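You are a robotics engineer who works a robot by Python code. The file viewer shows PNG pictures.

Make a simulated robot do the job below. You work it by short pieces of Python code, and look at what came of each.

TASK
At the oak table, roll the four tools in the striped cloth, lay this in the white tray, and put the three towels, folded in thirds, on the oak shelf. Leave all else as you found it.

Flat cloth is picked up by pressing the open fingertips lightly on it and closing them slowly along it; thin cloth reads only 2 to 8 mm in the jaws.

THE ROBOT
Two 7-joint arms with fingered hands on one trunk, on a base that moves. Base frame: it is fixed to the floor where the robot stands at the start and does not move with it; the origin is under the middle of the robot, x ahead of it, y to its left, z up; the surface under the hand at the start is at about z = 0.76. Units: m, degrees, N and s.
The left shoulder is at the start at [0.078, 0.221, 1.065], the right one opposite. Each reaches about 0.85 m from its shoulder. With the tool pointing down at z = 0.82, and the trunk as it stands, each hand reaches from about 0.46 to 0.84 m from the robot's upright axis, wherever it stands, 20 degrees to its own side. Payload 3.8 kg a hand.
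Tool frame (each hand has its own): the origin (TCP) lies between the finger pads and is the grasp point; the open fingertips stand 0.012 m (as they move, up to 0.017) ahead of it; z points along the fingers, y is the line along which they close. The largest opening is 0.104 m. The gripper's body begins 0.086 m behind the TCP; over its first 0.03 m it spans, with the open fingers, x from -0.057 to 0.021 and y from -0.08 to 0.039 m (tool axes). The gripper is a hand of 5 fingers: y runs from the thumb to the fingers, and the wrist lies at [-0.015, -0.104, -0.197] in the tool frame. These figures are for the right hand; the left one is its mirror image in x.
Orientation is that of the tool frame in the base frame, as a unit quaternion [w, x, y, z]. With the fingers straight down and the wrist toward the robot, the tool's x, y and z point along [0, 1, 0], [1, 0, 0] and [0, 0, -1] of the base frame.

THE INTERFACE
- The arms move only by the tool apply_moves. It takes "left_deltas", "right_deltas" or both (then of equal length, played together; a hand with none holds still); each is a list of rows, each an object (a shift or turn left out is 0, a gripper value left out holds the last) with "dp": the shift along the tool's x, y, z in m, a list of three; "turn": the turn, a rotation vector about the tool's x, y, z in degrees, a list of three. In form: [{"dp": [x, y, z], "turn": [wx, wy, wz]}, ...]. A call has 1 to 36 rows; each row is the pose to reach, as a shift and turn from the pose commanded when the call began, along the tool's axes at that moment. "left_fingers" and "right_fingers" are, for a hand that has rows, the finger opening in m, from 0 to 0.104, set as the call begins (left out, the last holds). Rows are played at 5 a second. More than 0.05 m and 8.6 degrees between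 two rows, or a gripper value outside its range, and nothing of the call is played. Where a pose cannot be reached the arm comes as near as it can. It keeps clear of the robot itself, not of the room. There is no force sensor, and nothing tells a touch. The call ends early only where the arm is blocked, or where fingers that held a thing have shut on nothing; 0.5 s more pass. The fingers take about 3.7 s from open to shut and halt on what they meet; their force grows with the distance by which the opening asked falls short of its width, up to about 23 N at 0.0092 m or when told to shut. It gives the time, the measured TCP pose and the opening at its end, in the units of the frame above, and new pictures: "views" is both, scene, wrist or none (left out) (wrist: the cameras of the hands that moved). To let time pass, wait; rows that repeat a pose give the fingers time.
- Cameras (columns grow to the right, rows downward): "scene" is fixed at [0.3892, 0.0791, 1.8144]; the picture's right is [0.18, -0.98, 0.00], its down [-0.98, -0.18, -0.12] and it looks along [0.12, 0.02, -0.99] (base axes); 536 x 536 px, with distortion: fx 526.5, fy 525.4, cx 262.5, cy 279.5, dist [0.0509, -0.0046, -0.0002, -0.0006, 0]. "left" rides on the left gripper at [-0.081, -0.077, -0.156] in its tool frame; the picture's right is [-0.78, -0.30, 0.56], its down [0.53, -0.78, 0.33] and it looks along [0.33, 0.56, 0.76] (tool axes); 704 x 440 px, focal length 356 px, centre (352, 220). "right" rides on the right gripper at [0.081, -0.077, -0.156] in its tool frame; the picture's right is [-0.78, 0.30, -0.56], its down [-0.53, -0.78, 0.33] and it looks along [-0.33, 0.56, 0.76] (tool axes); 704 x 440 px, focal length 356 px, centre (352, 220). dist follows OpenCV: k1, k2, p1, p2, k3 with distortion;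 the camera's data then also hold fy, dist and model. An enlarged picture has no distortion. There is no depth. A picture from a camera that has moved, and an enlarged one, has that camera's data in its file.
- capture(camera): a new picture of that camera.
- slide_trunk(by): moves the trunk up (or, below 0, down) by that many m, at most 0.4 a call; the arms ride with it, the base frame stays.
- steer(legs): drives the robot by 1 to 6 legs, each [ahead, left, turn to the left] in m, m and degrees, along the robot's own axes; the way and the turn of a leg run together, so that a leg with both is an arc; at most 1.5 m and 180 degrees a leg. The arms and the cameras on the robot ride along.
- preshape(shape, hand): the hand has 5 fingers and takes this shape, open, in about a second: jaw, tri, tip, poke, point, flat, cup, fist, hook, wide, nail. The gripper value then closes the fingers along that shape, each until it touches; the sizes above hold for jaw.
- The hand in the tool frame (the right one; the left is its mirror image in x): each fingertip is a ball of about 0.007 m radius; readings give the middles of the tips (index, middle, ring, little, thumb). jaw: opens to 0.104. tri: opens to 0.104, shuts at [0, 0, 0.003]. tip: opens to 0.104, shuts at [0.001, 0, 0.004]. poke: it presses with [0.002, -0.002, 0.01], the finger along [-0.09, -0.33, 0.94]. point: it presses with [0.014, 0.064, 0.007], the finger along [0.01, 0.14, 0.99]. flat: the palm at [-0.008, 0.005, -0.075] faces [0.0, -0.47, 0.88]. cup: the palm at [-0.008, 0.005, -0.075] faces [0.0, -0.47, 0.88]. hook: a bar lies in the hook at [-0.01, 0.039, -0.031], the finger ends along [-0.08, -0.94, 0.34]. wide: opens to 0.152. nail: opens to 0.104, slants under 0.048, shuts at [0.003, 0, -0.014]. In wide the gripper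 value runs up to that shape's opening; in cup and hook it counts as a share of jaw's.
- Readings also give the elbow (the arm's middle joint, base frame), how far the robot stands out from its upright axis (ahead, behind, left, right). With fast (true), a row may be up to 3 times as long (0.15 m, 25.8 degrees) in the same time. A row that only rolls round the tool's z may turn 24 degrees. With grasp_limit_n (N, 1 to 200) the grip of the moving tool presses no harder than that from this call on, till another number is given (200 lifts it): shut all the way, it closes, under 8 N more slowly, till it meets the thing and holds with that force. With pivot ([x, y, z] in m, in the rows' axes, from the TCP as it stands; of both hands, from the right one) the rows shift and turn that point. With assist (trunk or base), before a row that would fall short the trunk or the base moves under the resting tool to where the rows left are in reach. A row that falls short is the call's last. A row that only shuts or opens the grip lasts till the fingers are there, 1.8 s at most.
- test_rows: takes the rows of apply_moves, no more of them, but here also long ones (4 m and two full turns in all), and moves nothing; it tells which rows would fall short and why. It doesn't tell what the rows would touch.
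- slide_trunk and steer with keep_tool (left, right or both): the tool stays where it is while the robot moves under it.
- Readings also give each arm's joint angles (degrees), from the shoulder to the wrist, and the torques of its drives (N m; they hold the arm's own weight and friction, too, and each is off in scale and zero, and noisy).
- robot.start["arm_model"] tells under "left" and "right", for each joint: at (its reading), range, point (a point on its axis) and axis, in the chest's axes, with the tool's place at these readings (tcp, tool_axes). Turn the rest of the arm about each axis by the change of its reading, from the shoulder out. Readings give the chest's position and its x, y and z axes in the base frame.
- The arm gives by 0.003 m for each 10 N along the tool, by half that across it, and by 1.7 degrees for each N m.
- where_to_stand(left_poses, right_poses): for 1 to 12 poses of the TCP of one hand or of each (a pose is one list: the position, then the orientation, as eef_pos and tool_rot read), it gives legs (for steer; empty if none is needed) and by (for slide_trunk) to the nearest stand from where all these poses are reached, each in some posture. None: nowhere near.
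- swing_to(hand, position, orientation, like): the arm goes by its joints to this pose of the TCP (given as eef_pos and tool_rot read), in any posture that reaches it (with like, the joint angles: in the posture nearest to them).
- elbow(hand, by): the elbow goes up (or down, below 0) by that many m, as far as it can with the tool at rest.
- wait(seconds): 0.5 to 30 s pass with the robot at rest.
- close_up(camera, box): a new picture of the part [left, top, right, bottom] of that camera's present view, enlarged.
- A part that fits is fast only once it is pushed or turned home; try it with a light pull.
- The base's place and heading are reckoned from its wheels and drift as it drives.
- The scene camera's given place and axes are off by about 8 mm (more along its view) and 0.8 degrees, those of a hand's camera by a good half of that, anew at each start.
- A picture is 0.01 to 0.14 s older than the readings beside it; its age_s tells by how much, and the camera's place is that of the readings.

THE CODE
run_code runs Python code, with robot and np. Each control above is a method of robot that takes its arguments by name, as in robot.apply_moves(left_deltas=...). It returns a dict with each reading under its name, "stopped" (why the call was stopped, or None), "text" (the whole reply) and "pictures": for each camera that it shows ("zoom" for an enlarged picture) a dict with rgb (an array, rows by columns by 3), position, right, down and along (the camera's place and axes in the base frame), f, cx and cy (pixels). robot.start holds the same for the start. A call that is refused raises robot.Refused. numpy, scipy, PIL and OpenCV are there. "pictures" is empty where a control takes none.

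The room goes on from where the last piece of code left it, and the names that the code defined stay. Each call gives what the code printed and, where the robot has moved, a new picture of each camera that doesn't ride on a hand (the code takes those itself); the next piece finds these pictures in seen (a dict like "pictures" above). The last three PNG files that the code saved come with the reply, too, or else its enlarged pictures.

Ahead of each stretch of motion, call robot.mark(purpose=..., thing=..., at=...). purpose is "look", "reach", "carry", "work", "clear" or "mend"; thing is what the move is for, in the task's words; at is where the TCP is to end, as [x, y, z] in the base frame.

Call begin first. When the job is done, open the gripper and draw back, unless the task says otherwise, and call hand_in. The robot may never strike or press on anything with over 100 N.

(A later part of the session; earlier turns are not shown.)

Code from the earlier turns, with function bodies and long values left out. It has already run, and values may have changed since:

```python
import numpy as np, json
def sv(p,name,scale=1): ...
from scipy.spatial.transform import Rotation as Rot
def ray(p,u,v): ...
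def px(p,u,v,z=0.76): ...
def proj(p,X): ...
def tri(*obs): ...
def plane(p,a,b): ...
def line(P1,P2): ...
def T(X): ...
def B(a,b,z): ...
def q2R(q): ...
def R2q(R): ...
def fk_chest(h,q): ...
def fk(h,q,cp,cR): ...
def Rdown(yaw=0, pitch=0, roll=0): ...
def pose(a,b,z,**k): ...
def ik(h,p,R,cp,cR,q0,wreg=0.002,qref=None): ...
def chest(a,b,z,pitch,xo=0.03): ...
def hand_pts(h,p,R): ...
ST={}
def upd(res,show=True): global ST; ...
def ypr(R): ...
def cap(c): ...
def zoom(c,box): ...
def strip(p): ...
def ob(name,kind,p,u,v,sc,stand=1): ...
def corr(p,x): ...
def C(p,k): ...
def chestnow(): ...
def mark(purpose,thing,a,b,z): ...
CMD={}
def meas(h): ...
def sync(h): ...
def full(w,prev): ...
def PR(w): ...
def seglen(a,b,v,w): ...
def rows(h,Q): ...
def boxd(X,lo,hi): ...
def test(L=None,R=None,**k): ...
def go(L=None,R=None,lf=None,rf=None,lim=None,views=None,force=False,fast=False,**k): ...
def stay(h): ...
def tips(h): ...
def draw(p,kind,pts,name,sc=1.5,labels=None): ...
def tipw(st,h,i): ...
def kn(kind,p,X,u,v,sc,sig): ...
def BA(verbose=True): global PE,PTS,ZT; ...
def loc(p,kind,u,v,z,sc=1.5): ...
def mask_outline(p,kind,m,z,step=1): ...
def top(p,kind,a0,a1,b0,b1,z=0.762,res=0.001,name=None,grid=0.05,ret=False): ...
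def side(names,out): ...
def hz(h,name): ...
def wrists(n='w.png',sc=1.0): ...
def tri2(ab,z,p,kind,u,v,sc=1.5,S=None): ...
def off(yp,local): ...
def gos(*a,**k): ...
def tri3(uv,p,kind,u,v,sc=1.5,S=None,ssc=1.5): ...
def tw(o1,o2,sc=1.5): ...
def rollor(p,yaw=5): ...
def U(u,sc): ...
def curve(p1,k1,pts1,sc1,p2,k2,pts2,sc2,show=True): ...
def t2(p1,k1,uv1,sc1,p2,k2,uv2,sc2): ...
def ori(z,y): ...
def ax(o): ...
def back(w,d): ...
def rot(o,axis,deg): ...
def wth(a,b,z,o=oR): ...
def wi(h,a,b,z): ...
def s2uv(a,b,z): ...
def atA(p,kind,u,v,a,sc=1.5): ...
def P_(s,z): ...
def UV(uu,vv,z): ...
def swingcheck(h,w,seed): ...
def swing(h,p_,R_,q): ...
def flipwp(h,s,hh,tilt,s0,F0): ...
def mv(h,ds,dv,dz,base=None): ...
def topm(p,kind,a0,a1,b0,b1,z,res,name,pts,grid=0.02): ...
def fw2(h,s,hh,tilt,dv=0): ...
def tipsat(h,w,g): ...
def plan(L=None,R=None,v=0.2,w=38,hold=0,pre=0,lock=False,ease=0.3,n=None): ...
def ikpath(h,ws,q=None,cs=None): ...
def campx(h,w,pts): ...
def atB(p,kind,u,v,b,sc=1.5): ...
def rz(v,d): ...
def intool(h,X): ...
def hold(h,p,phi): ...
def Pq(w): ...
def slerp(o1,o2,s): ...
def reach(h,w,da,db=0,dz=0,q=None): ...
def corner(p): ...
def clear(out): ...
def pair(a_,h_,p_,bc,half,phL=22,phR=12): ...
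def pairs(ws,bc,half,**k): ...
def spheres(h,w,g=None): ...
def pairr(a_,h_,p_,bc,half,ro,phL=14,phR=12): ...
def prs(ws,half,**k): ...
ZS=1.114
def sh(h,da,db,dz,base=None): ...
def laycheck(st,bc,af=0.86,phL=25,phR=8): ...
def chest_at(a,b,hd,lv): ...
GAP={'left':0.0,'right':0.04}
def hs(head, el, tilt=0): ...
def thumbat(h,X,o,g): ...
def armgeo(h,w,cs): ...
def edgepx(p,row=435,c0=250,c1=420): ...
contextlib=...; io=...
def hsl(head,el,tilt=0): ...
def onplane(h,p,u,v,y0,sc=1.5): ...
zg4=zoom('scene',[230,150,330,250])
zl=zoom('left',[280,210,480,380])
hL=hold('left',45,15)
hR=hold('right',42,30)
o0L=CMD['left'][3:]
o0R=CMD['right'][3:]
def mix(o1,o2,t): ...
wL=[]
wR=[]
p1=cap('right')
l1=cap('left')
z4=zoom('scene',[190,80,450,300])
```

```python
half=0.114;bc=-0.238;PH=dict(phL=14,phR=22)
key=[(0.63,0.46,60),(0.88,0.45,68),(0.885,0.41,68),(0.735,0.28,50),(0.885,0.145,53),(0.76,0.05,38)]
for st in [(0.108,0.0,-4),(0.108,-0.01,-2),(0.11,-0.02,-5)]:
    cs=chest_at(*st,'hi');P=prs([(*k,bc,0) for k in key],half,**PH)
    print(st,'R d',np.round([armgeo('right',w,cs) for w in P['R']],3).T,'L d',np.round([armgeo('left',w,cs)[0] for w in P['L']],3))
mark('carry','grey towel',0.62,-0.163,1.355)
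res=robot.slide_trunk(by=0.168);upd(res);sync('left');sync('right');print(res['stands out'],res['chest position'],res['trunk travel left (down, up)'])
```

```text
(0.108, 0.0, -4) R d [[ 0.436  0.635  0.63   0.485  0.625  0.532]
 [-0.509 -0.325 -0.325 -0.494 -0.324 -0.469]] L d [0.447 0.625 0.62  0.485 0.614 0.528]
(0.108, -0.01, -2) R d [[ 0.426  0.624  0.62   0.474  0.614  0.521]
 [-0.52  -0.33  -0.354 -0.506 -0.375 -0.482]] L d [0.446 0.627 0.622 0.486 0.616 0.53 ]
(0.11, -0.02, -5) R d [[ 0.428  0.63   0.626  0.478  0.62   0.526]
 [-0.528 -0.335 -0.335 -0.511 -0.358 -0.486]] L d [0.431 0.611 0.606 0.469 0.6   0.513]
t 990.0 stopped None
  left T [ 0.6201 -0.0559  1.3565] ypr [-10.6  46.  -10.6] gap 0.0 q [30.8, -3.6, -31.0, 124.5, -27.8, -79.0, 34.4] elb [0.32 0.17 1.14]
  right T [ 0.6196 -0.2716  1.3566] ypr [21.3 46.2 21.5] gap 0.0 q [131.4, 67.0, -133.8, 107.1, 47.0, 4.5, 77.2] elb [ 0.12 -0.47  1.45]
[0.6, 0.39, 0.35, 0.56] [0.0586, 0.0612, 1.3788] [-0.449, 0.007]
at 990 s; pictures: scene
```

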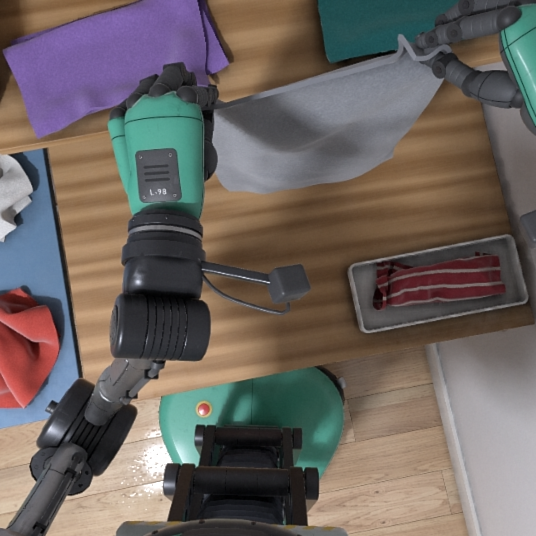

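```python
res=robot.elbow(hand='right',by=-0.3);upd(res);sync('right');sync('left')
if T(res['right_elbow'])[2]<1.3:
    res=robot.steer(legs=[[0.012,-0.048,7]],keep_tool='both');upd(res);sync('left');sync('right')
    x,y,hd=res['robot x, y, heading'];print(T([x,y,0]),hd-21.2,res['stands out'],res['chest position'])
```

```text
t 993.3 stopped None
  left T [ 0.6202 -0.0558  1.3577] ypr [-10.6  46.1 -10.7] gap 0.0 q [30.9, -3.6, -31.0, 124.5, -27.8, -79.0, 34.4] elb [0.32 0.17 1.14]
  right T [ 0.6202 -0.2713  1.3576] ypr [21.2 46.1 22.2] gap 0.0 q [115.6, 70.8, -114.7, 107.0, -45.5, 4.5, 165.3] elb [ 0.12 -0.47  1.42]
at 993 s; pictures: scene
```

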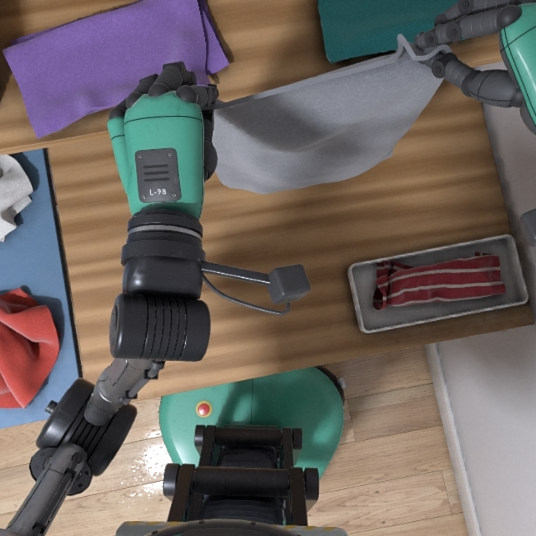

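```python
P=prs([(0.625,0.35,54,-0.168,0),(0.635,0.455,62,-0.172,0)],half,phL=16,phR=18)
r=test(**P,lock=True,v=0.13);print(r['text'][:300]);ikpath('right',P['R'])
```

```text
10 rows {'shelf': 0.249, 'wall': 0.18, 'hands': 0.108, 'ends': 0.279}
every row is in reach
left fingertips at the last pose, as now bent (base frame): [[0.618, 0.168, 1.569], [0.617, 0.185, 1.568], [0.61, 0.202, 1.566], [0.598, 0.217, 1.57], [0.612, 0.174, 1.558]]
right fingertips at the last pose, as now bent (base frame): [[0.696, -0.028, 1.571], [0.705, -0.042, 1.567], [0.711, -0.057, 1.565], [0.712, -0.077, 1.569], [0.693, -0.034, 1.559]]
every row is in reach
left fingertips at the last pose, as now bent (base frame): [[0.618, 0.168, 1.569], [0.617, 0.185, 1.568], [0.61, 0.202, 1.566], [0.598, 0.217, 1.57], [0.612, 0.174, 1.558]]
right fingertips at the last pose, as now bent (base frame): [[0.696, -0.028, 1.571], [0.705, -0.042, 1.
r [ 0.625 -0.282  1.464 14.728 55.356 10.465] [ 78.  69. -58. 110.  56. -23.  45.] 0.0 34 elb [ 0.13 -0.47  1.37]
r [ 0.635 -0.286  1.569 16.008 63.175  8.342] [ 70.  52. -31. 102.  62. -36.  25.] 0.0 42 elb [ 0.2  -0.45  1.34]
at 994 s; pictures: scene
```

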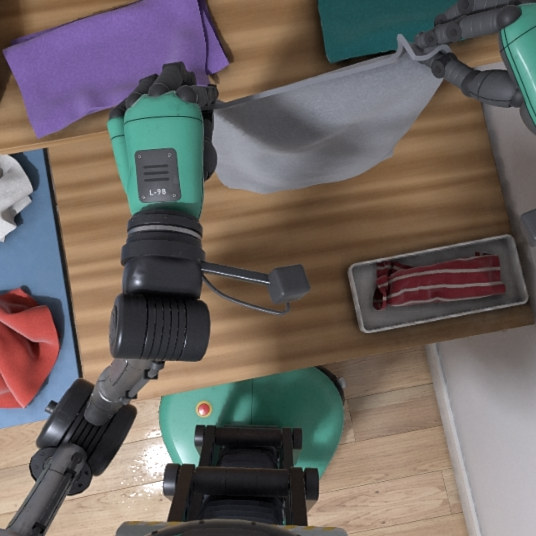

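```python
P=prs([(0.625,0.35,54,-0.168,0),(0.635,0.455,62,-0.172,0)],0.112,phL=16,phR=18)
mark('carry','grey towel',0.635,-0.172,ZS+0.455)
go(**P,v=0.1,w=25,lock=True,force=True);print(ST['stands out'],ST['right_joint angles'])
s1=cap('scene');sv(s1,'s.png',1.5)
```

```text
l t=996.8 rows 13 [ 0.6351 -0.0611  1.5689] [-14.5  62.9  -7.2] err [ 0.1 -1.1 -0.1] gap 0.0 elb [0.45 0.23 1.32]
  r t=996.8 rows 13 [ 0.6342 -0.2817  1.5692] [16.1 63.   7.9] err [-0.8  2.3  0.2] gap 0.0 elb [ 0.11 -0.44  1.51]
[0.61, 0.39, 0.35, 0.54] [150.0, 59.3, -132.7, 101.9, -4.7, -6.4, 130.6]
at 997 s; pictures: scene, s.png
```

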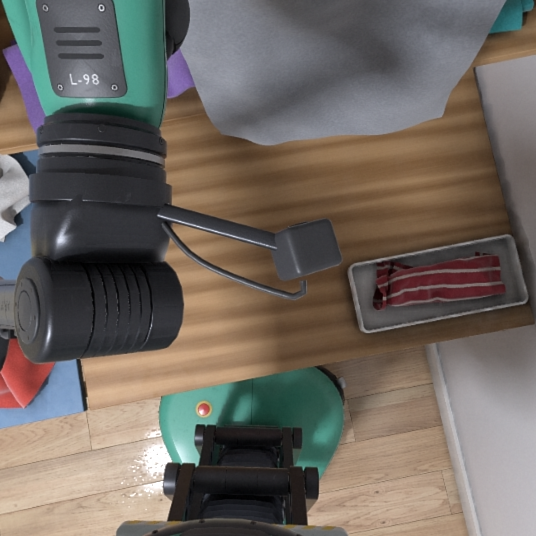

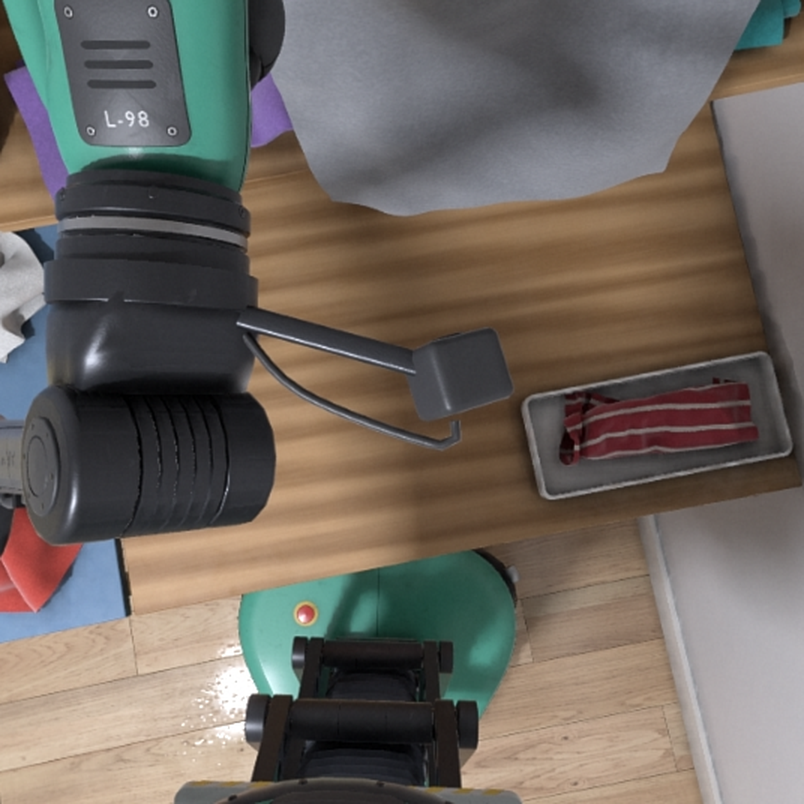

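```python
for uv in [(330,198),(400,214),(500,204),(600,191),(665,172)]: print(loc(s1,'scene',*uv,1.182).round(3))
res=robot.elbow(hand='right',by=-0.22);upd(res);sync('right');sync('left')
res=robot.steer(legs=[[0.012,-0.048,7]],keep_tool='both');upd(res);sync('left');sync('right')
x,y,hd=res['robot x, y, heading'];print(T([x,y,0]),hd-21.2,res['stands out'],res['chest position'])
```

```text
[ 0.648 -0.063  1.182]
[ 0.623 -0.118  1.182]
[ 0.614 -0.201  1.182]
[ 0.607 -0.285  1.182]
[ 0.611 -0.341  1.182]
t 1000.5 stopped None
  left T [ 0.6357 -0.0615  1.5687] ypr [-14.6  62.8  -7.2] gap 0.0 q [73.9, 13.3, -39.8, 112.5, -6.9, -84.2, 49.1] elb [0.45 0.23 1.32]
  right T [ 0.6341 -0.2825  1.5687] ypr [16.  62.9  8. ] gap 0.0 q [83.3, 60.1, -49.7, 101.9, 63.1, -27.7, 33.7] elb [ 0.17 -0.46  1.38]
t 1002.5 stopped None
  left T [ 0.6343 -0.0618  1.5695] ypr [-14.5  62.7  -7.3] gap 0.0 q [72.5, 13.4, -37.8, 114.3, -1.4, -80.4, 47.8] elb [0.43 0.22 1.31]
  right T [ 0.6322 -0.2831  1.5696] ypr [15.6 63.3  8. ] gap 0.0 q [79.2, 66.7, -44.3, 112.9, 48.3, -34.8, 50.0] elb [ 0.2  -0.51  1.37]
[ 0.1056 -0.0223  0.    ] -6.1 [0.57, 0.38, 0.34, 0.56] [0.0793, 0.0139, 1.3768]
at 1003 s; pictures: scene
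```

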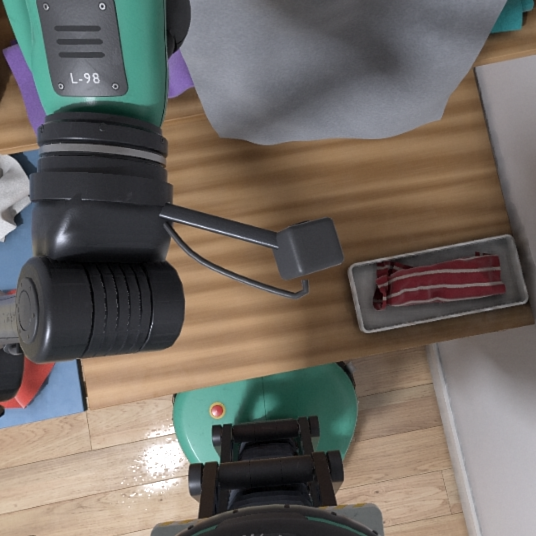

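```python
cs=chestnow()
def quiet(f,*a,**k):
    s_=io.StringIO()
    with contextlib.redirect_stdout(s_): r=f(*a,**k)
    return s_.getvalue().split('\n')[0],r['text'][:90].replace('\n',' ')
half=0.115
for phR in (18,8):
  for a_,ro in ((0.875,0),(0.88,3),(0.885,4)):
    P=prs([(a_,0.44,68,-0.2,ro),(a_,0.40,68,-0.2,ro)],half,phL=16,phR=phR)
    print(phR,a_,ro,np.round([P['L'][0][:2],P['R'][0][:2]],3).tolist(),np.round([armgeo('right',w,cs)[0] for w in P['R']],3),np.round([armgeo('left',w,cs)[0] for w in P['L']],3),*quiet(test,**P,lock=True,v=0.2))
```

```text
18 0.875 0 [[0.875, -0.085], [0.875, -0.315]] [0.61  0.601] [0.584 0.575] 11 rows {'shelf': 0.319, 'wall': 0.04, 'hands': 0.102, 'ends': 0.254} every row is in reach left fingertips at the last pose, as now bent (base frame): [[0.852,
18 0.88 3 [[0.874, -0.085], [0.886, -0.315]] [0.627 0.618] [0.585 0.576] 12 rows {'shelf': 0.317, 'wall': 0.029, 'hands': 0.102, 'ends': 0.244} right hand would fall short: row 10 (row 10: the arm is stretched; short by 0.006 m and 0.
18 0.885 4 [[0.877, -0.085], [0.893, -0.315]] [0.636 0.627] [0.588 0.579] 12 rows {'shelf': 0.317, 'wall': 0.022, 'hands': 0.102, 'ends': 0.24} right hand would fall short: row 9, 10, 11, 12 (row 9: the arm is stretched; short by 0.01
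8 0.875 0 [[0.875, -0.085], [0.875, -0.315]] [0.594 0.585] [0.584 0.575] 11 rows {'shelf': 0.32, 'wall': 0.04, 'hands': 0.081, 'ends': 0.277} every row is in reach left fingertips at the last pose, as now bent (base frame): [[0.852,
8 0.88 3 [[0.874, -0.085], [0.886, -0.315]] [0.61  0.601] [0.585 0.576] 12 rows {'shelf': 0.32, 'wall': 0.029, 'hands': 0.081, 'ends': 0.267} every row is in reach left fingertips at the last pose, as now bent (base frame): [[0.851,
8 0.885 4 [[0.877, -0.085], [0.893, -0.315]] [0.618 0.609] [0.588 0.579] 12 rows {'shelf': 0.32, 'wall': 0.022, 'hands': 0.081, 'ends': 0.262} every row is in reach left fingertips at the last pose, as now bent (base frame): [[0.854,
at 1004 s; pictures: scene
```

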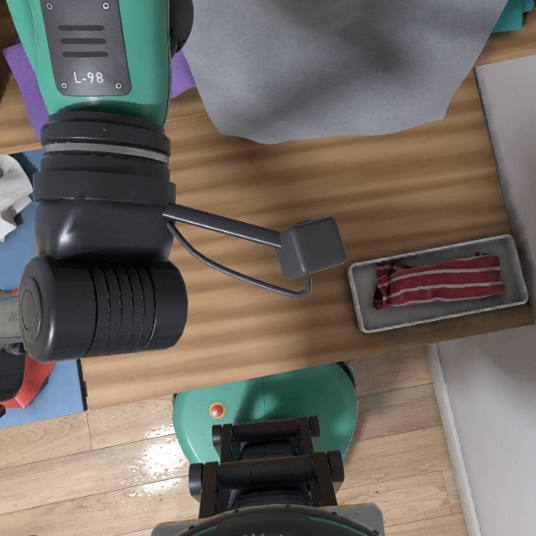

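```python
PH=dict(phL=16,phR=9)
P=prs([(0.885,0.44,68,-0.2,4)],half,**PH)
mark('carry','grey towel',0.885,-0.2,ZS+0.44)
go(**P,n=16,ease=1.1,lock=True,force=True);print(ST['stands out'])
robot.wait(seconds=2)
p1=cap('right');l1=cap('left');s1=cap('scene');sv(p1,'r.png',1.5);sv(l1,'l.png',1.5);z4=zoom('scene',[180,0,440,130]);sv(z4,'z3.png',1.5)
```

```text
l t=1007.9 rows 16 [ 0.8769 -0.0886  1.5539] [-11.2  68.6  -6. ] err [-0.1 -3.3 -0.1] gap 0.0 elb [0.43 0.15 1.38]
  r t=1007.9 rows 16 [ 0.8938 -0.3131  1.5526] [12.9 68.2  3.5] err [ 0.7  1.6 -1.4] gap 0.0 elb [ 0.37 -0.33  1.42]
[0.83, 0.38, 0.32, 0.34]
at 1010 s; pictures: scene, r.png, l.png, z3.png
```

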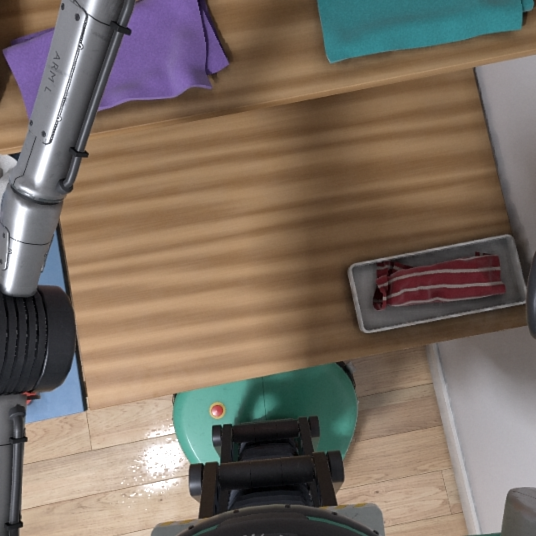

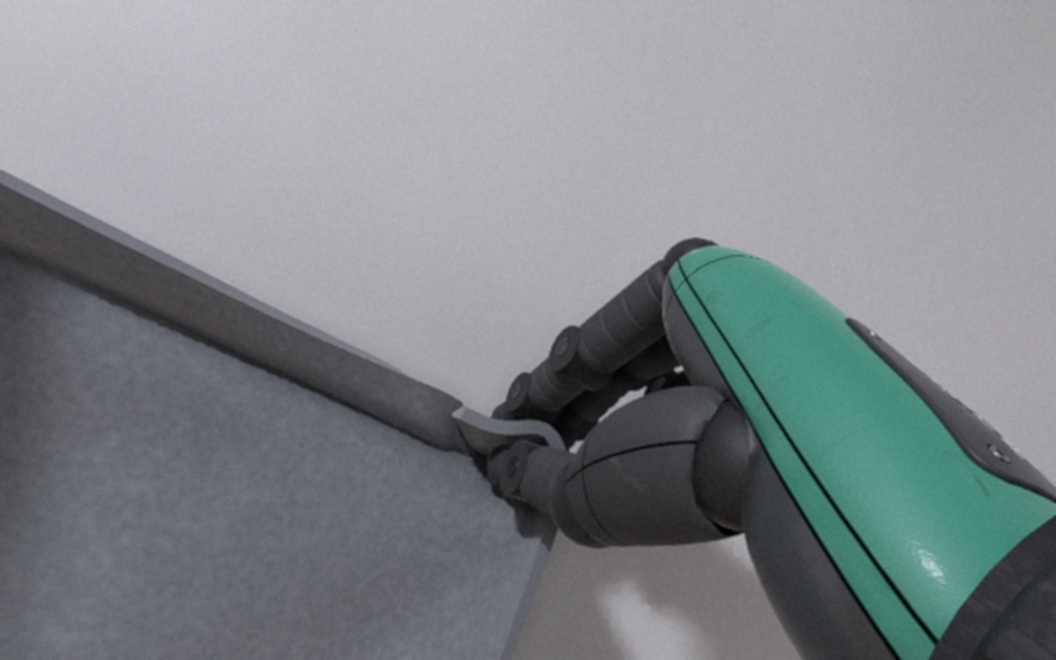

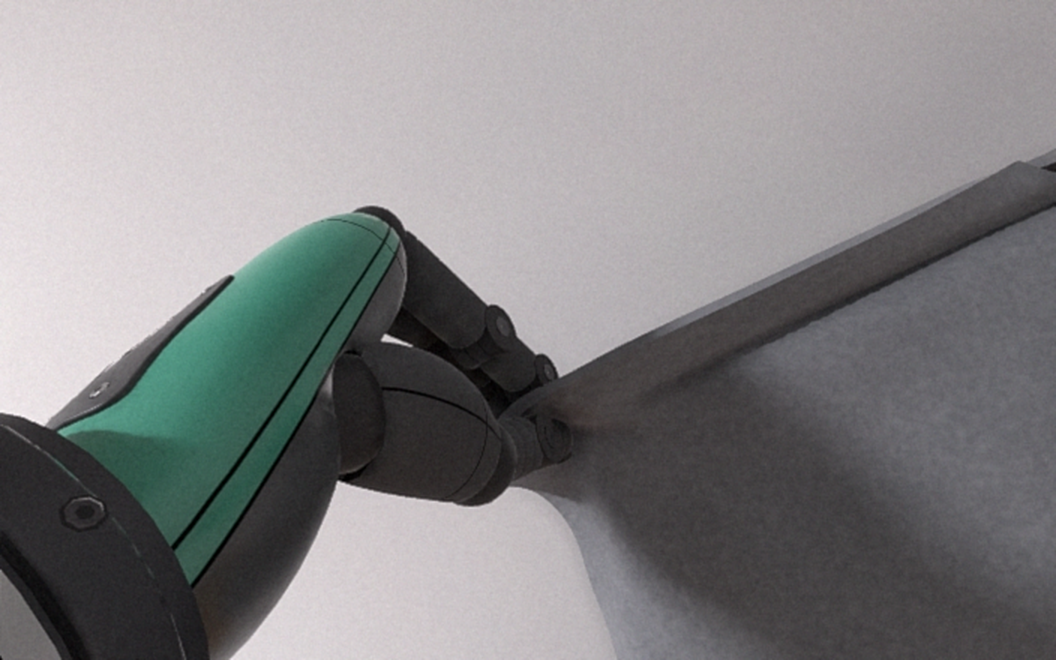

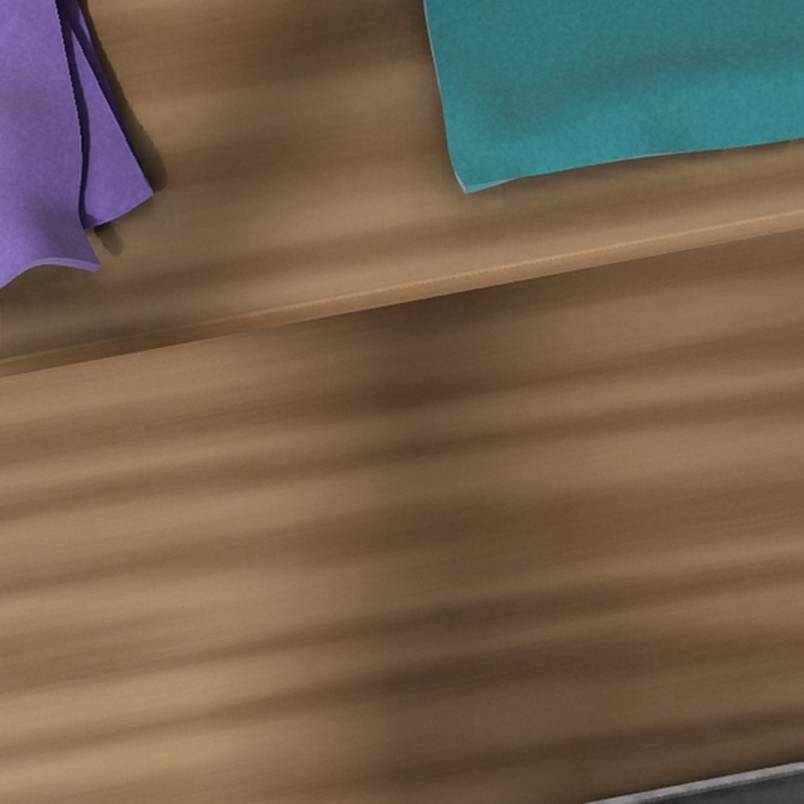

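```python
half=0.1115
S1=[(0.884,0.408,68,-0.2,4),(0.862,0.392,67,-0.2,4),(0.83,0.378,64,-0.202,3),(0.795,0.346,59,-0.205,2),(0.726,0.27,50,-0.21,0)]
P=prs(S1,half,**PH)
print(quiet(test,**P,lock=True))
mark('work','grey towel: fold in thirds on the oak shelf',0.726,-0.21,ZS+0.27)
go(**P,v=0.06,lock=True,force=True);print(ST['stands out'])
p1=cap('right');l1=cap('left');z4=zoom('scene',[200,0,460,130]);sv(z4,'z3.png',2)
```

```text
("8 rows {'shelf': 0.251, 'wall': 0.022, 'hands': 0.077, 'ends': 0.228}", 'every row is in reach left fingertips at the last pose, as now bent (base frame): [[0.718,')
  l t=1014.9 rows 23 [ 0.7255 -0.1017  1.3828] [-12.8  51.2 -10.1] err [-0.5 -3.2 -1.2] gap 0.0 elb [0.4  0.23 1.25]
  r t=1014.9 rows 23 [ 0.7272 -0.3237  1.3822] [ 7.5 51.2  6. ] err [ 1.2 -2.2 -1.8] gap 0.0 elb [ 0.21 -0.47  1.51]
[0.67, 0.38, 0.34, 0.52]
at 1015 s; pictures: scene, z3.png
```

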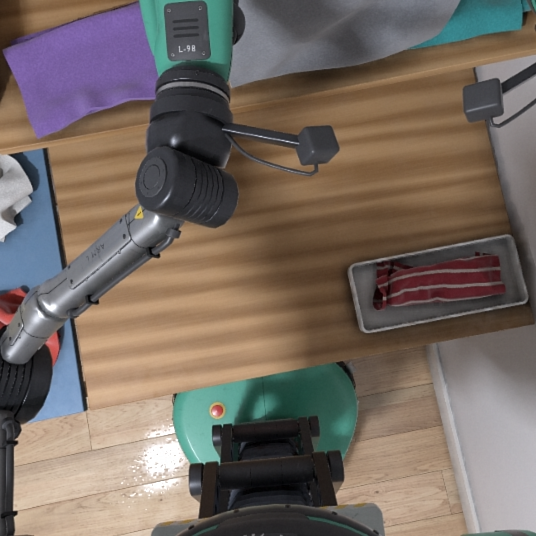

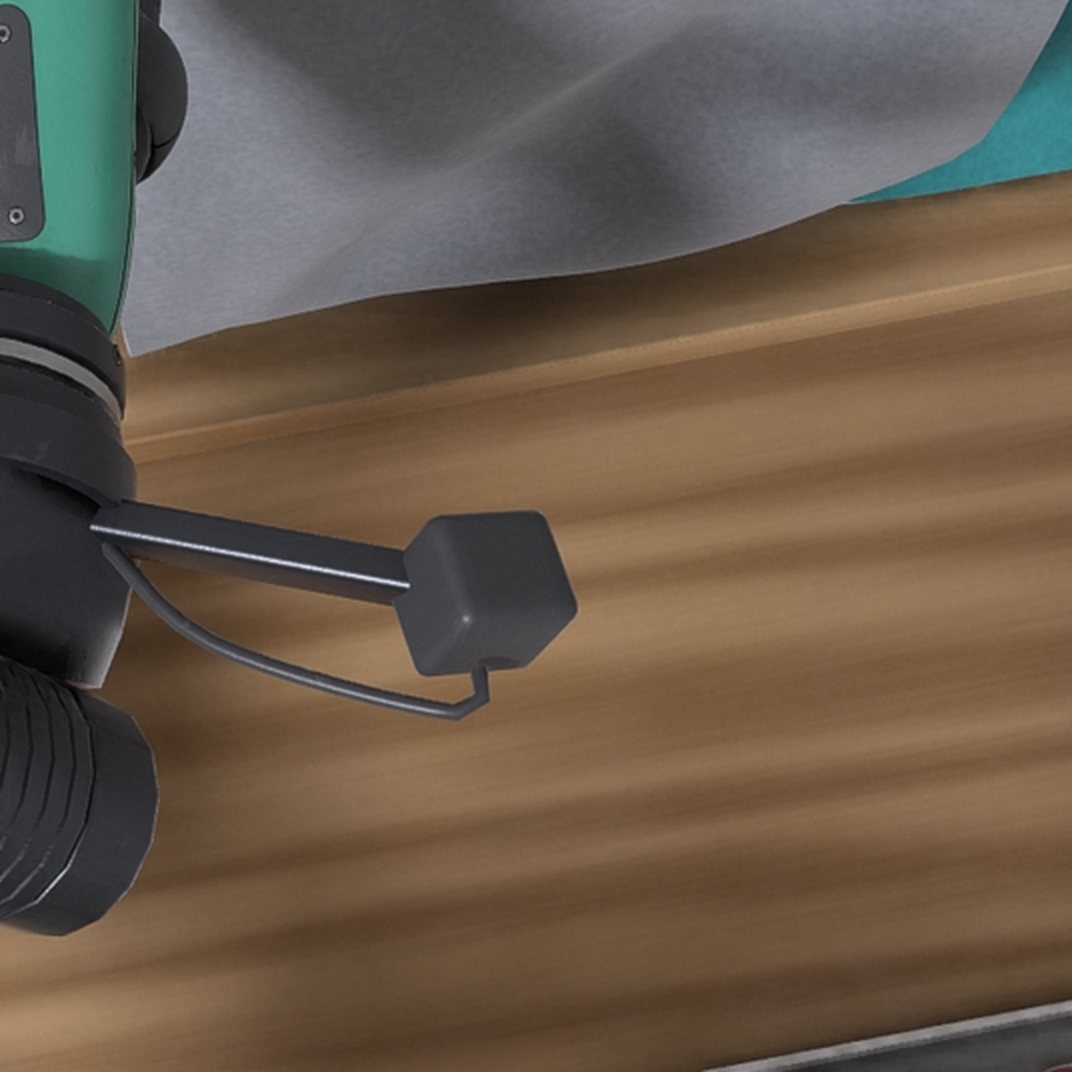

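```python
for uv in [(131,355),(380,296),(620,268),(850,203),(985,138)]:
    print([loc(z4,'scene',*uv,ZS+dz,2).round(3) for dz in (0.01,0.03)])
sv(p1,'r.png',1.5);sv(l1,'l.png',1.5);print(ST['right_joint angles'])
```

```text
[array([ 0.731, -0.092,  1.124]), array([ 0.721, -0.091,  1.144])]
[array([ 0.734, -0.177,  1.124]), array([ 0.724, -0.174,  1.144])]
[array([ 0.726, -0.258,  1.124]), array([ 0.717, -0.253,  1.144])]
[array([ 0.733, -0.339,  1.124]), array([ 0.723, -0.331,  1.144])]
[array([ 0.745, -0.389,  1.124]), array([ 0.735, -0.379,  1.144])]
[140.5, 51.8, -147.8, 101.3, 163.4, 22.5, -37.9]
at 1015 s; pictures: r.png, l.png
```

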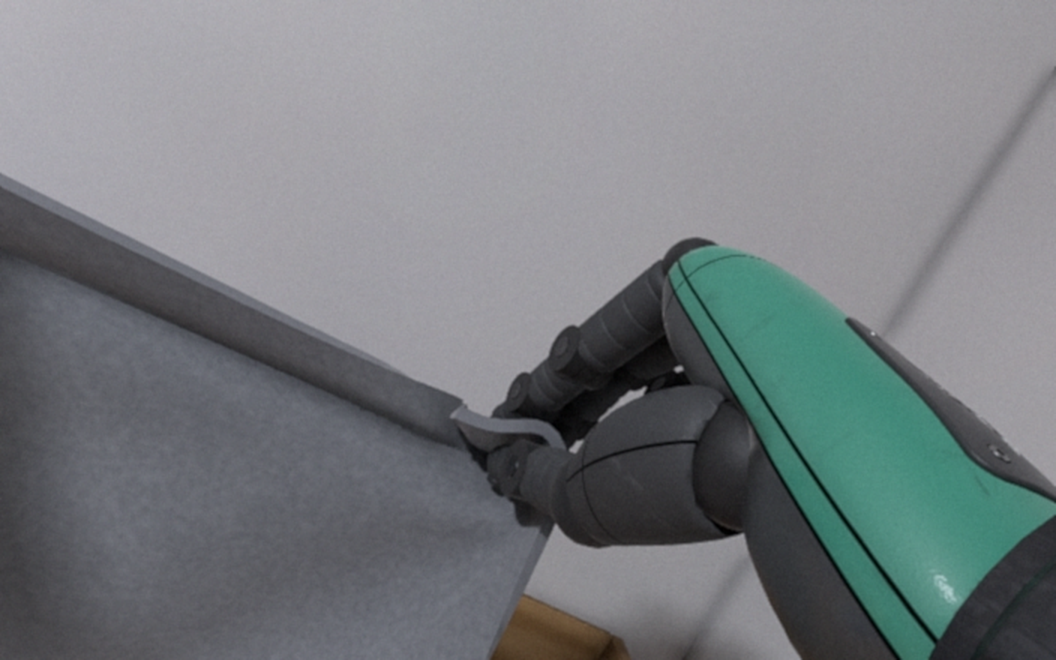

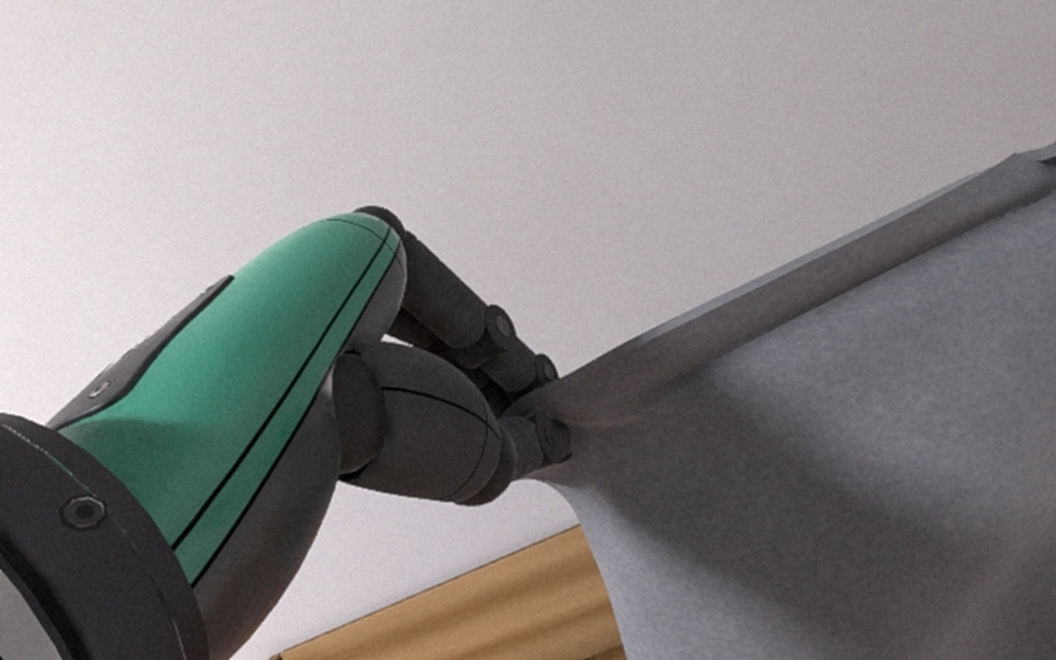

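```python
S2=[(0.768,0.262,50,-0.213,0),(0.815,0.22,50,-0.217,0),(0.86,0.17,53,-0.221,0),(0.882,0.148,55,-0.223,1)]
P=prs(S2,half,**PH)
a1,a2=quiet(test,**P,lock=True,v=0.06);print(a1,a2)
if a2.startswith('every row'):
    mark('work','grey towel: fold in thirds on the oak shelf',0.882,-0.223,ZS+0.148)
    go(**P,v=0.06,lock=True,force=True);print(ST['stands out'],ST['right_joint angles'])
    p1=cap('right');l1=cap('left');z4=zoom('scene',[200,0,460,130]);sv(z4,'z3.png',2);sv(p1,'r.png',1.5);sv(l1,'l.png',1.5)
```

```text
19 rows {'shelf': 0.117, 'wall': 0.028, 'hands': 0.077, 'ends': 0.133} every row is in reach left fingertips at the last pose, as now bent (base frame): [[0.866,
  l t=1020.0 rows 19 [ 0.8798 -0.1129  1.2614] [-12.3  55.9  -9.1] err [-0.2 -1.4 -0.6] gap 0.0 elb [0.4  0.15 1.26]
  r t=1020.0 rows 19 [ 0.8843 -0.3339  1.2616] [ 8.4 55.2  5.4] err [ 0.4  0.6 -0.4] gap 0.0 elb [ 0.35 -0.39  1.36]
[0.83, 0.38, 0.32, 0.41] [89.3, 29.7, -110.6, 44.0, 98.3, 17.3, 11.8]
at 1020 s; pictures: scene, z3.png, r.png, l.png
```

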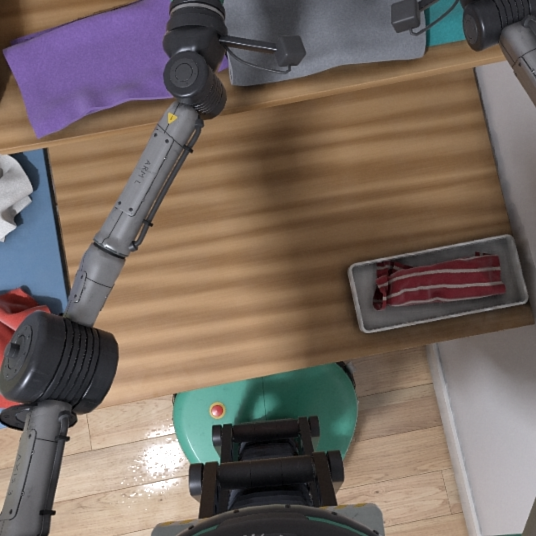

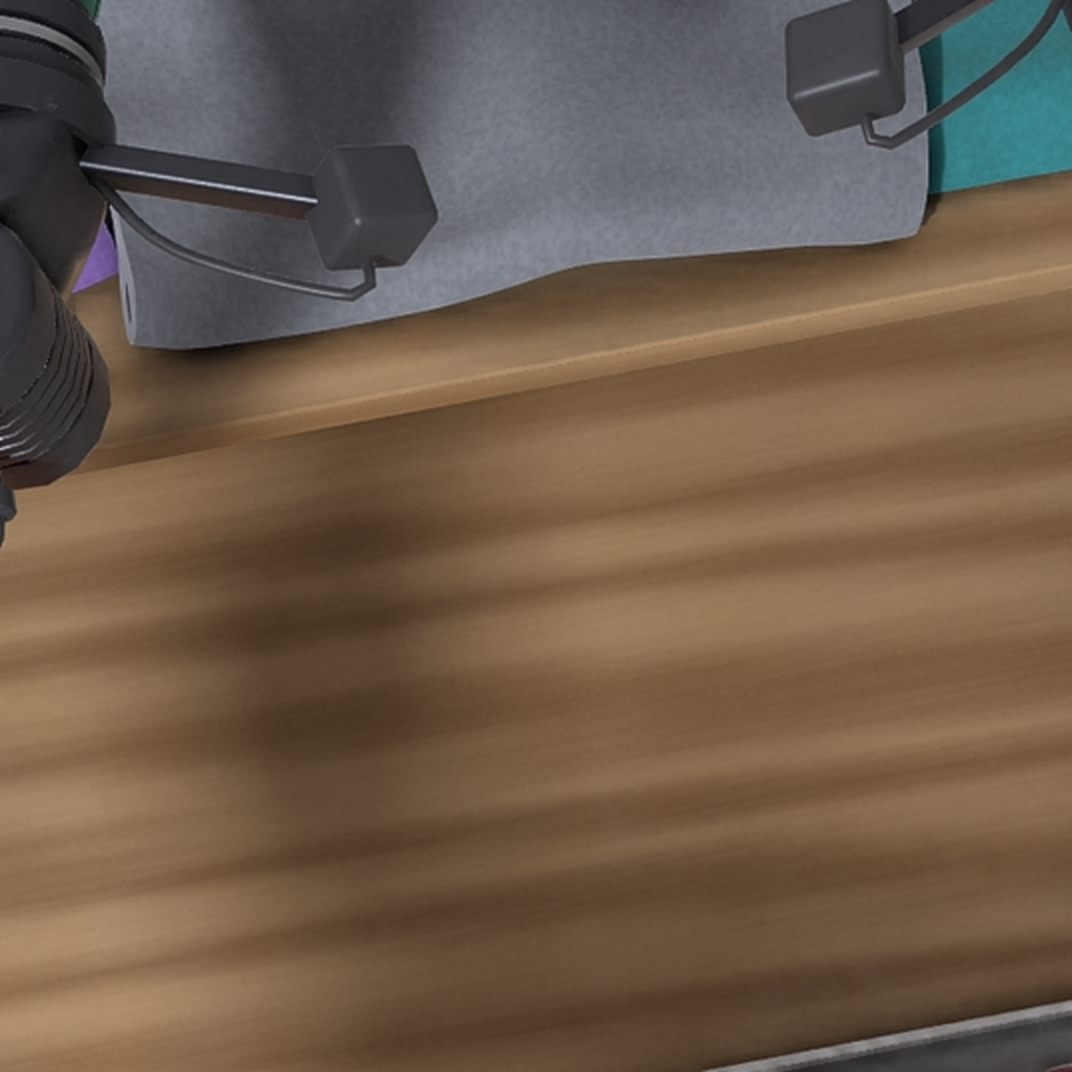

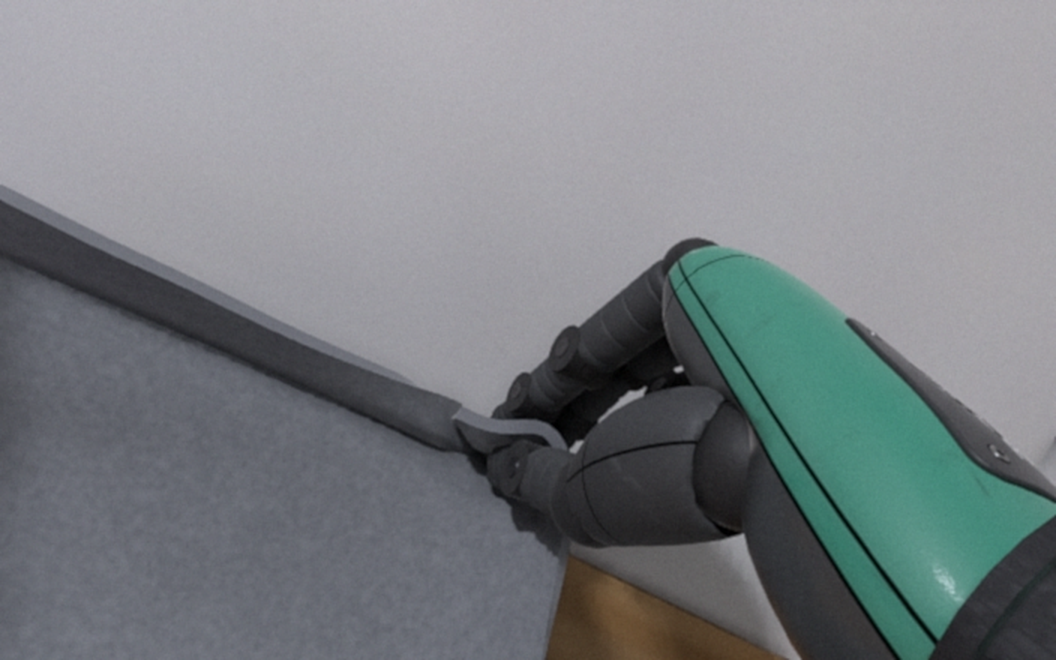

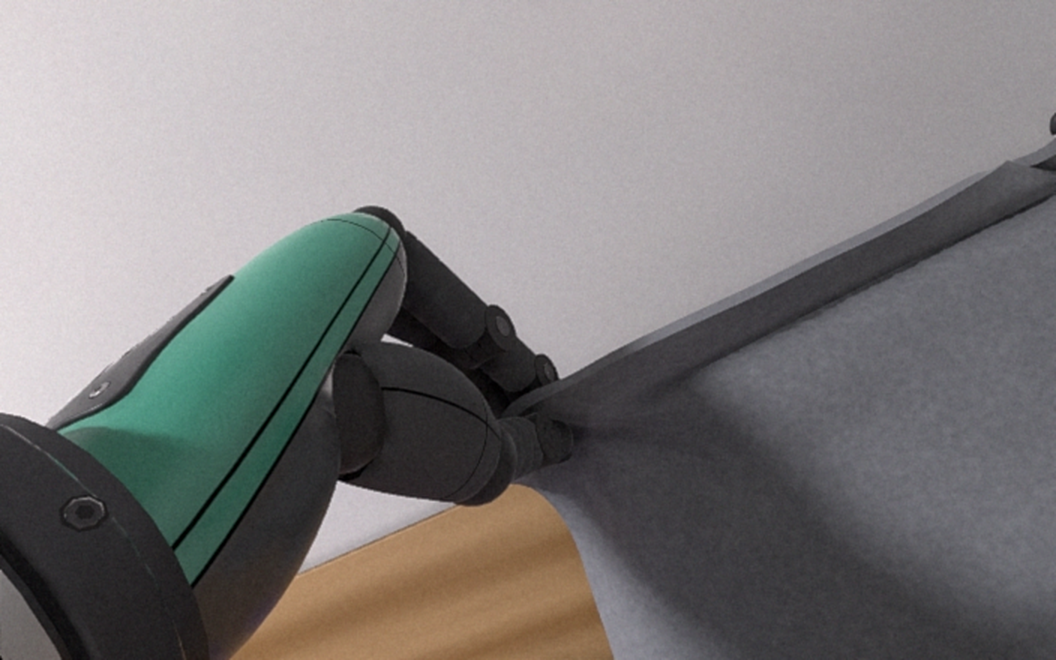

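```python
for uv,dz in [((131,346),.008),((200,349),.008),((380,316),.008),((580,266),.015),((760,249),.016),((918,235),.018)]:
    print(loc(z4,'scene',*uv,ZS+dz,2).round(3))
```

```text
[ 0.735 -0.092  1.122]
[ 0.729 -0.115  1.122]
[ 0.728 -0.176  1.122]
[ 0.727 -0.244  1.129]
[ 0.72  -0.303  1.13 ]
[ 0.713 -0.355  1.132]
at 1020 s; pictures: none, as the robot has not moved
```

```python
def tilt(P,dl,dr):
    return dict(L=[(w[0],w[1],w[2]+d,*w[3:]) for w,d in zip(P['L'],dl)],R=[(w[0],w[1],w[2]+d,*w[3:]) for w,d in zip(P['R'],dr)])
S3=[(0.882,0.138,54,-0.224,-3.5),(0.858,0.117,49,-0.226,-4),(0.82,0.086,43,-0.228,-4),(0.785,0.058,38,-0.23,-4)]
P=tilt(prs(S3,half,**PH),[-0.001,-0.003,-0.005,-0.007],[0.002,0.004,0.006,0.008])
a1,a2=quiet(test,**P,lock=True,v=0.06);print(a1,a2,np.round([P['L'][-1],P['R'][-1]],3))
if a2.startswith('every row'):
    mark('work','grey towel: fold in thirds on the oak shelf',0.785,-0.23,ZS+0.058)
    go(**P,v=0.06,lock=True,force=True);print(ST['stands out'],ST['right_joint angles'])
    p1=cap('right');l1=cap('left');z4=zoom('scene',[200,0,460,130]);sv(z4,'z3.png',2);sv(p1,'r.png',1.5);sv(l1,'l.png',1.5)
```

```text
14 rows {'shelf': 0.034, 'wall': 0.023, 'hands': 0.077, 'ends': 0.126} every row is in reach left fingertips at the last pose, as now bent (base frame): [[0.787, [[  0.793  -0.119   1.165 -14.012  39.103 -12.545]
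 [  0.777  -0.341   1.18    1.569  38.345   7.081]]
  l t=1023.3 rows 14 [ 0.7926 -0.1209  1.1638] [-14.1  39.2 -12.2] err [-0.2 -2.1 -1.2] gap 0.0 elb [0.38 0.21 1.21]
  r t=1023.3 rows 14 [ 0.7767 -0.3413  1.1789] [ 1.8 38.2  7.2] err [-0.5 -0.1 -1.1] gap 0.0 elb [ 0.29 -0.46  1.4 ]
[0.72, 0.38, 0.33, 0.5] [101.7, 47.3, -126.3, 81.6, 164.3, 20.9, -47.2]
at 1023 s; pictures: scene, z3.png, r.png, l.png
```

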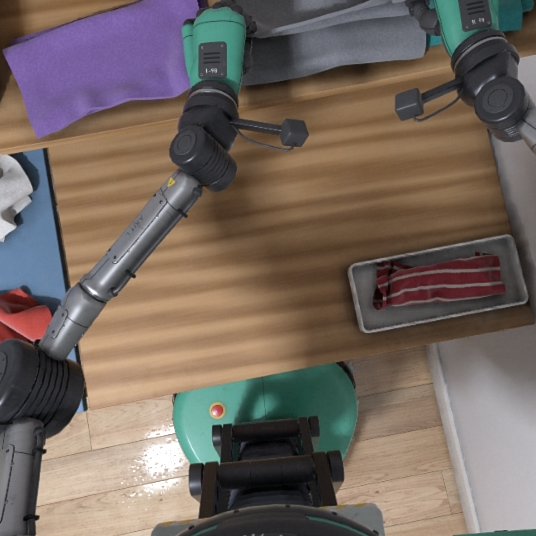

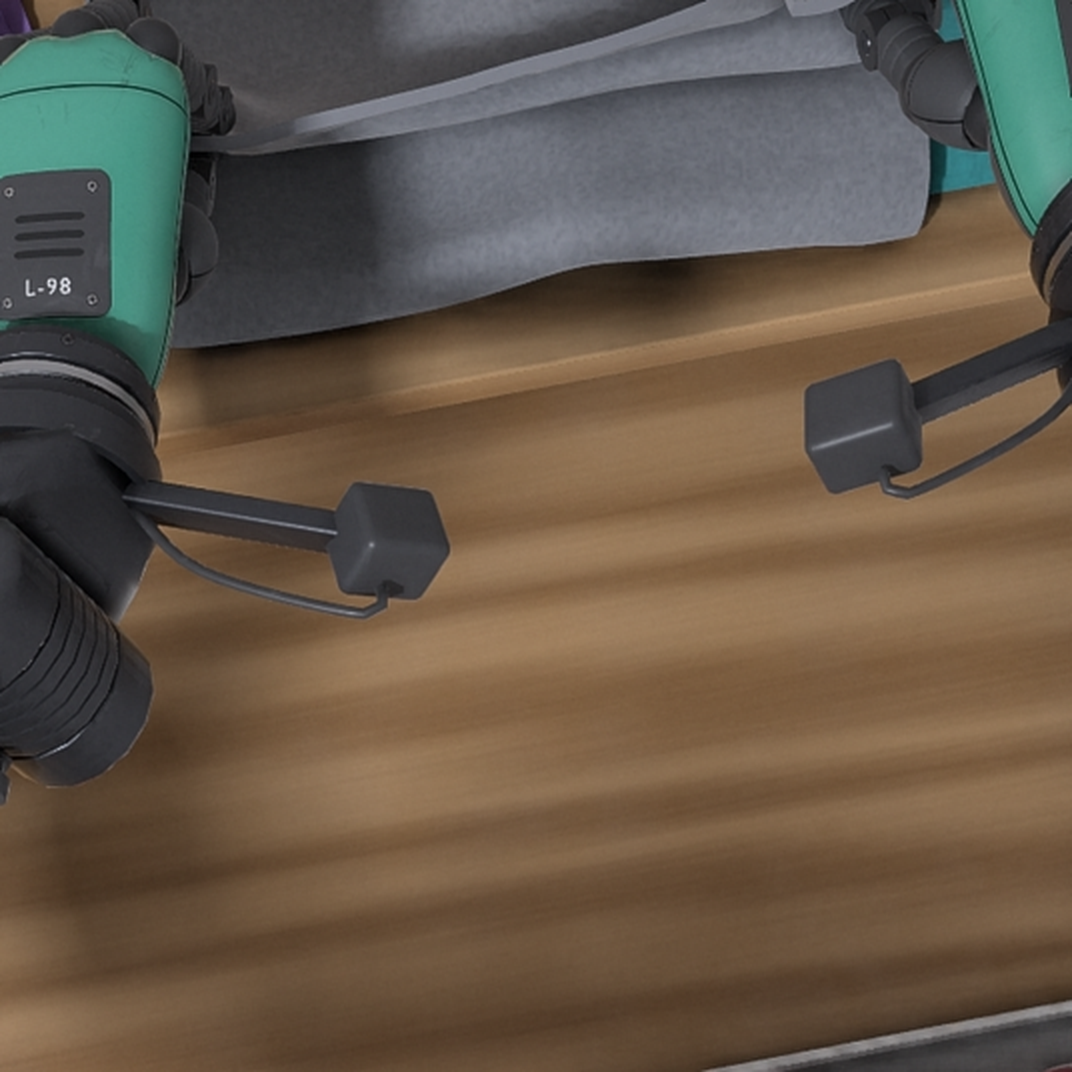

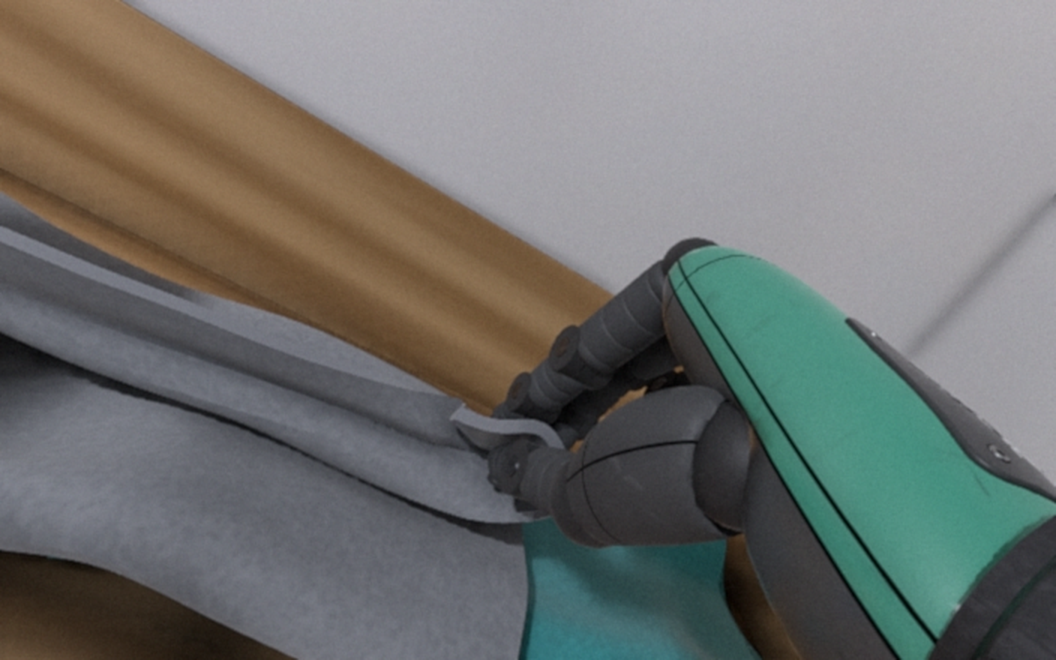

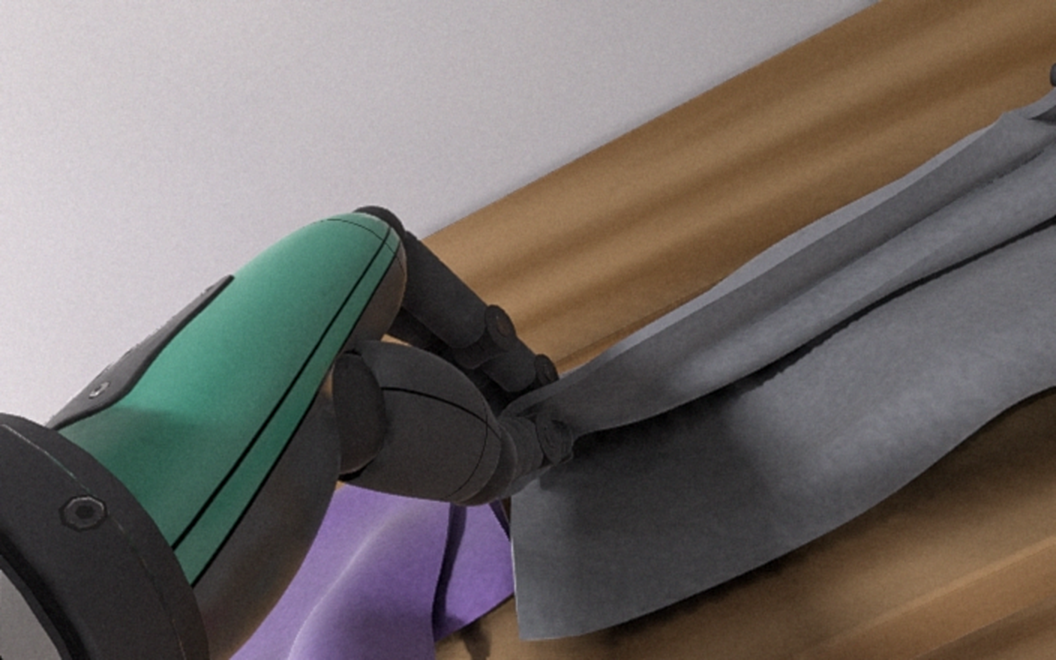

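```python
print('bend');curve(p1,'right',[(5,335),(150,392),(280,447),(400,500),(480,522)],1.5,z4,'scene',[(230,154),(380,140),(520,110),(650,85),(770,72),(860,62)],2)
print('top edge');curve(p1,'right',[(5,238),(150,298),(300,357)],1.5,z4,'scene',[(300,127),(400,101),(520,70),(620,42),(720,12)],2)
for uv,dzs in [((5,195),(.018,.024)),((100,247),(.018,.026)),((200,292),(.022,.032)),((290,320),(.035,.045)),((400,368),(.035,.045))]:
    print('far',[loc(p1,'right',*uv,ZS+dz).round(3) for dz in dzs])
```

```text
bend
(5, 335) [ 0.7813 -0.1816  1.1361] 0.0 [364. 142.]
(150, 392) [ 0.7807 -0.2239  1.1368] 0.0 [489. 117.]
(280, 447) [ 0.782  -0.2674  1.1342] 0.0001 [615.  92.]
(400, 500) [ 0.7775 -0.3135  1.1357] 0.0001 [754.  74.]
(480, 522) [ 0.7682 -0.3403  1.147 ] 0.0001 [847.  63.]
top edge
(5, 238) [ 0.7702 -0.1816  1.1735] 0.0001 [376. 107.]
(150, 298) [ 0.7721 -0.2174  1.1736] 0.0 [486.  79.]
(300, 357) [ 0.7746 -0.2608  1.1745] 0.0 [620.  42.]
far [array([ 0.87 , -0.119,  1.132]), array([ 0.859, -0.125,  1.138])]
far [array([ 0.863, -0.161,  1.132]), array([ 0.849, -0.167,  1.14 ])]
far [array([ 0.857, -0.205,  1.136]), array([ 0.838, -0.21 ,  1.146])]
far [array([ 0.843, -0.245,  1.149]), array([ 0.824, -0.248,  1.159])]
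far [array([ 0.846, -0.297,  1.149]), array([ 0.827, -0.295,  1.159])]
at 1023 s; pictures: none, as the robot has not moved
```

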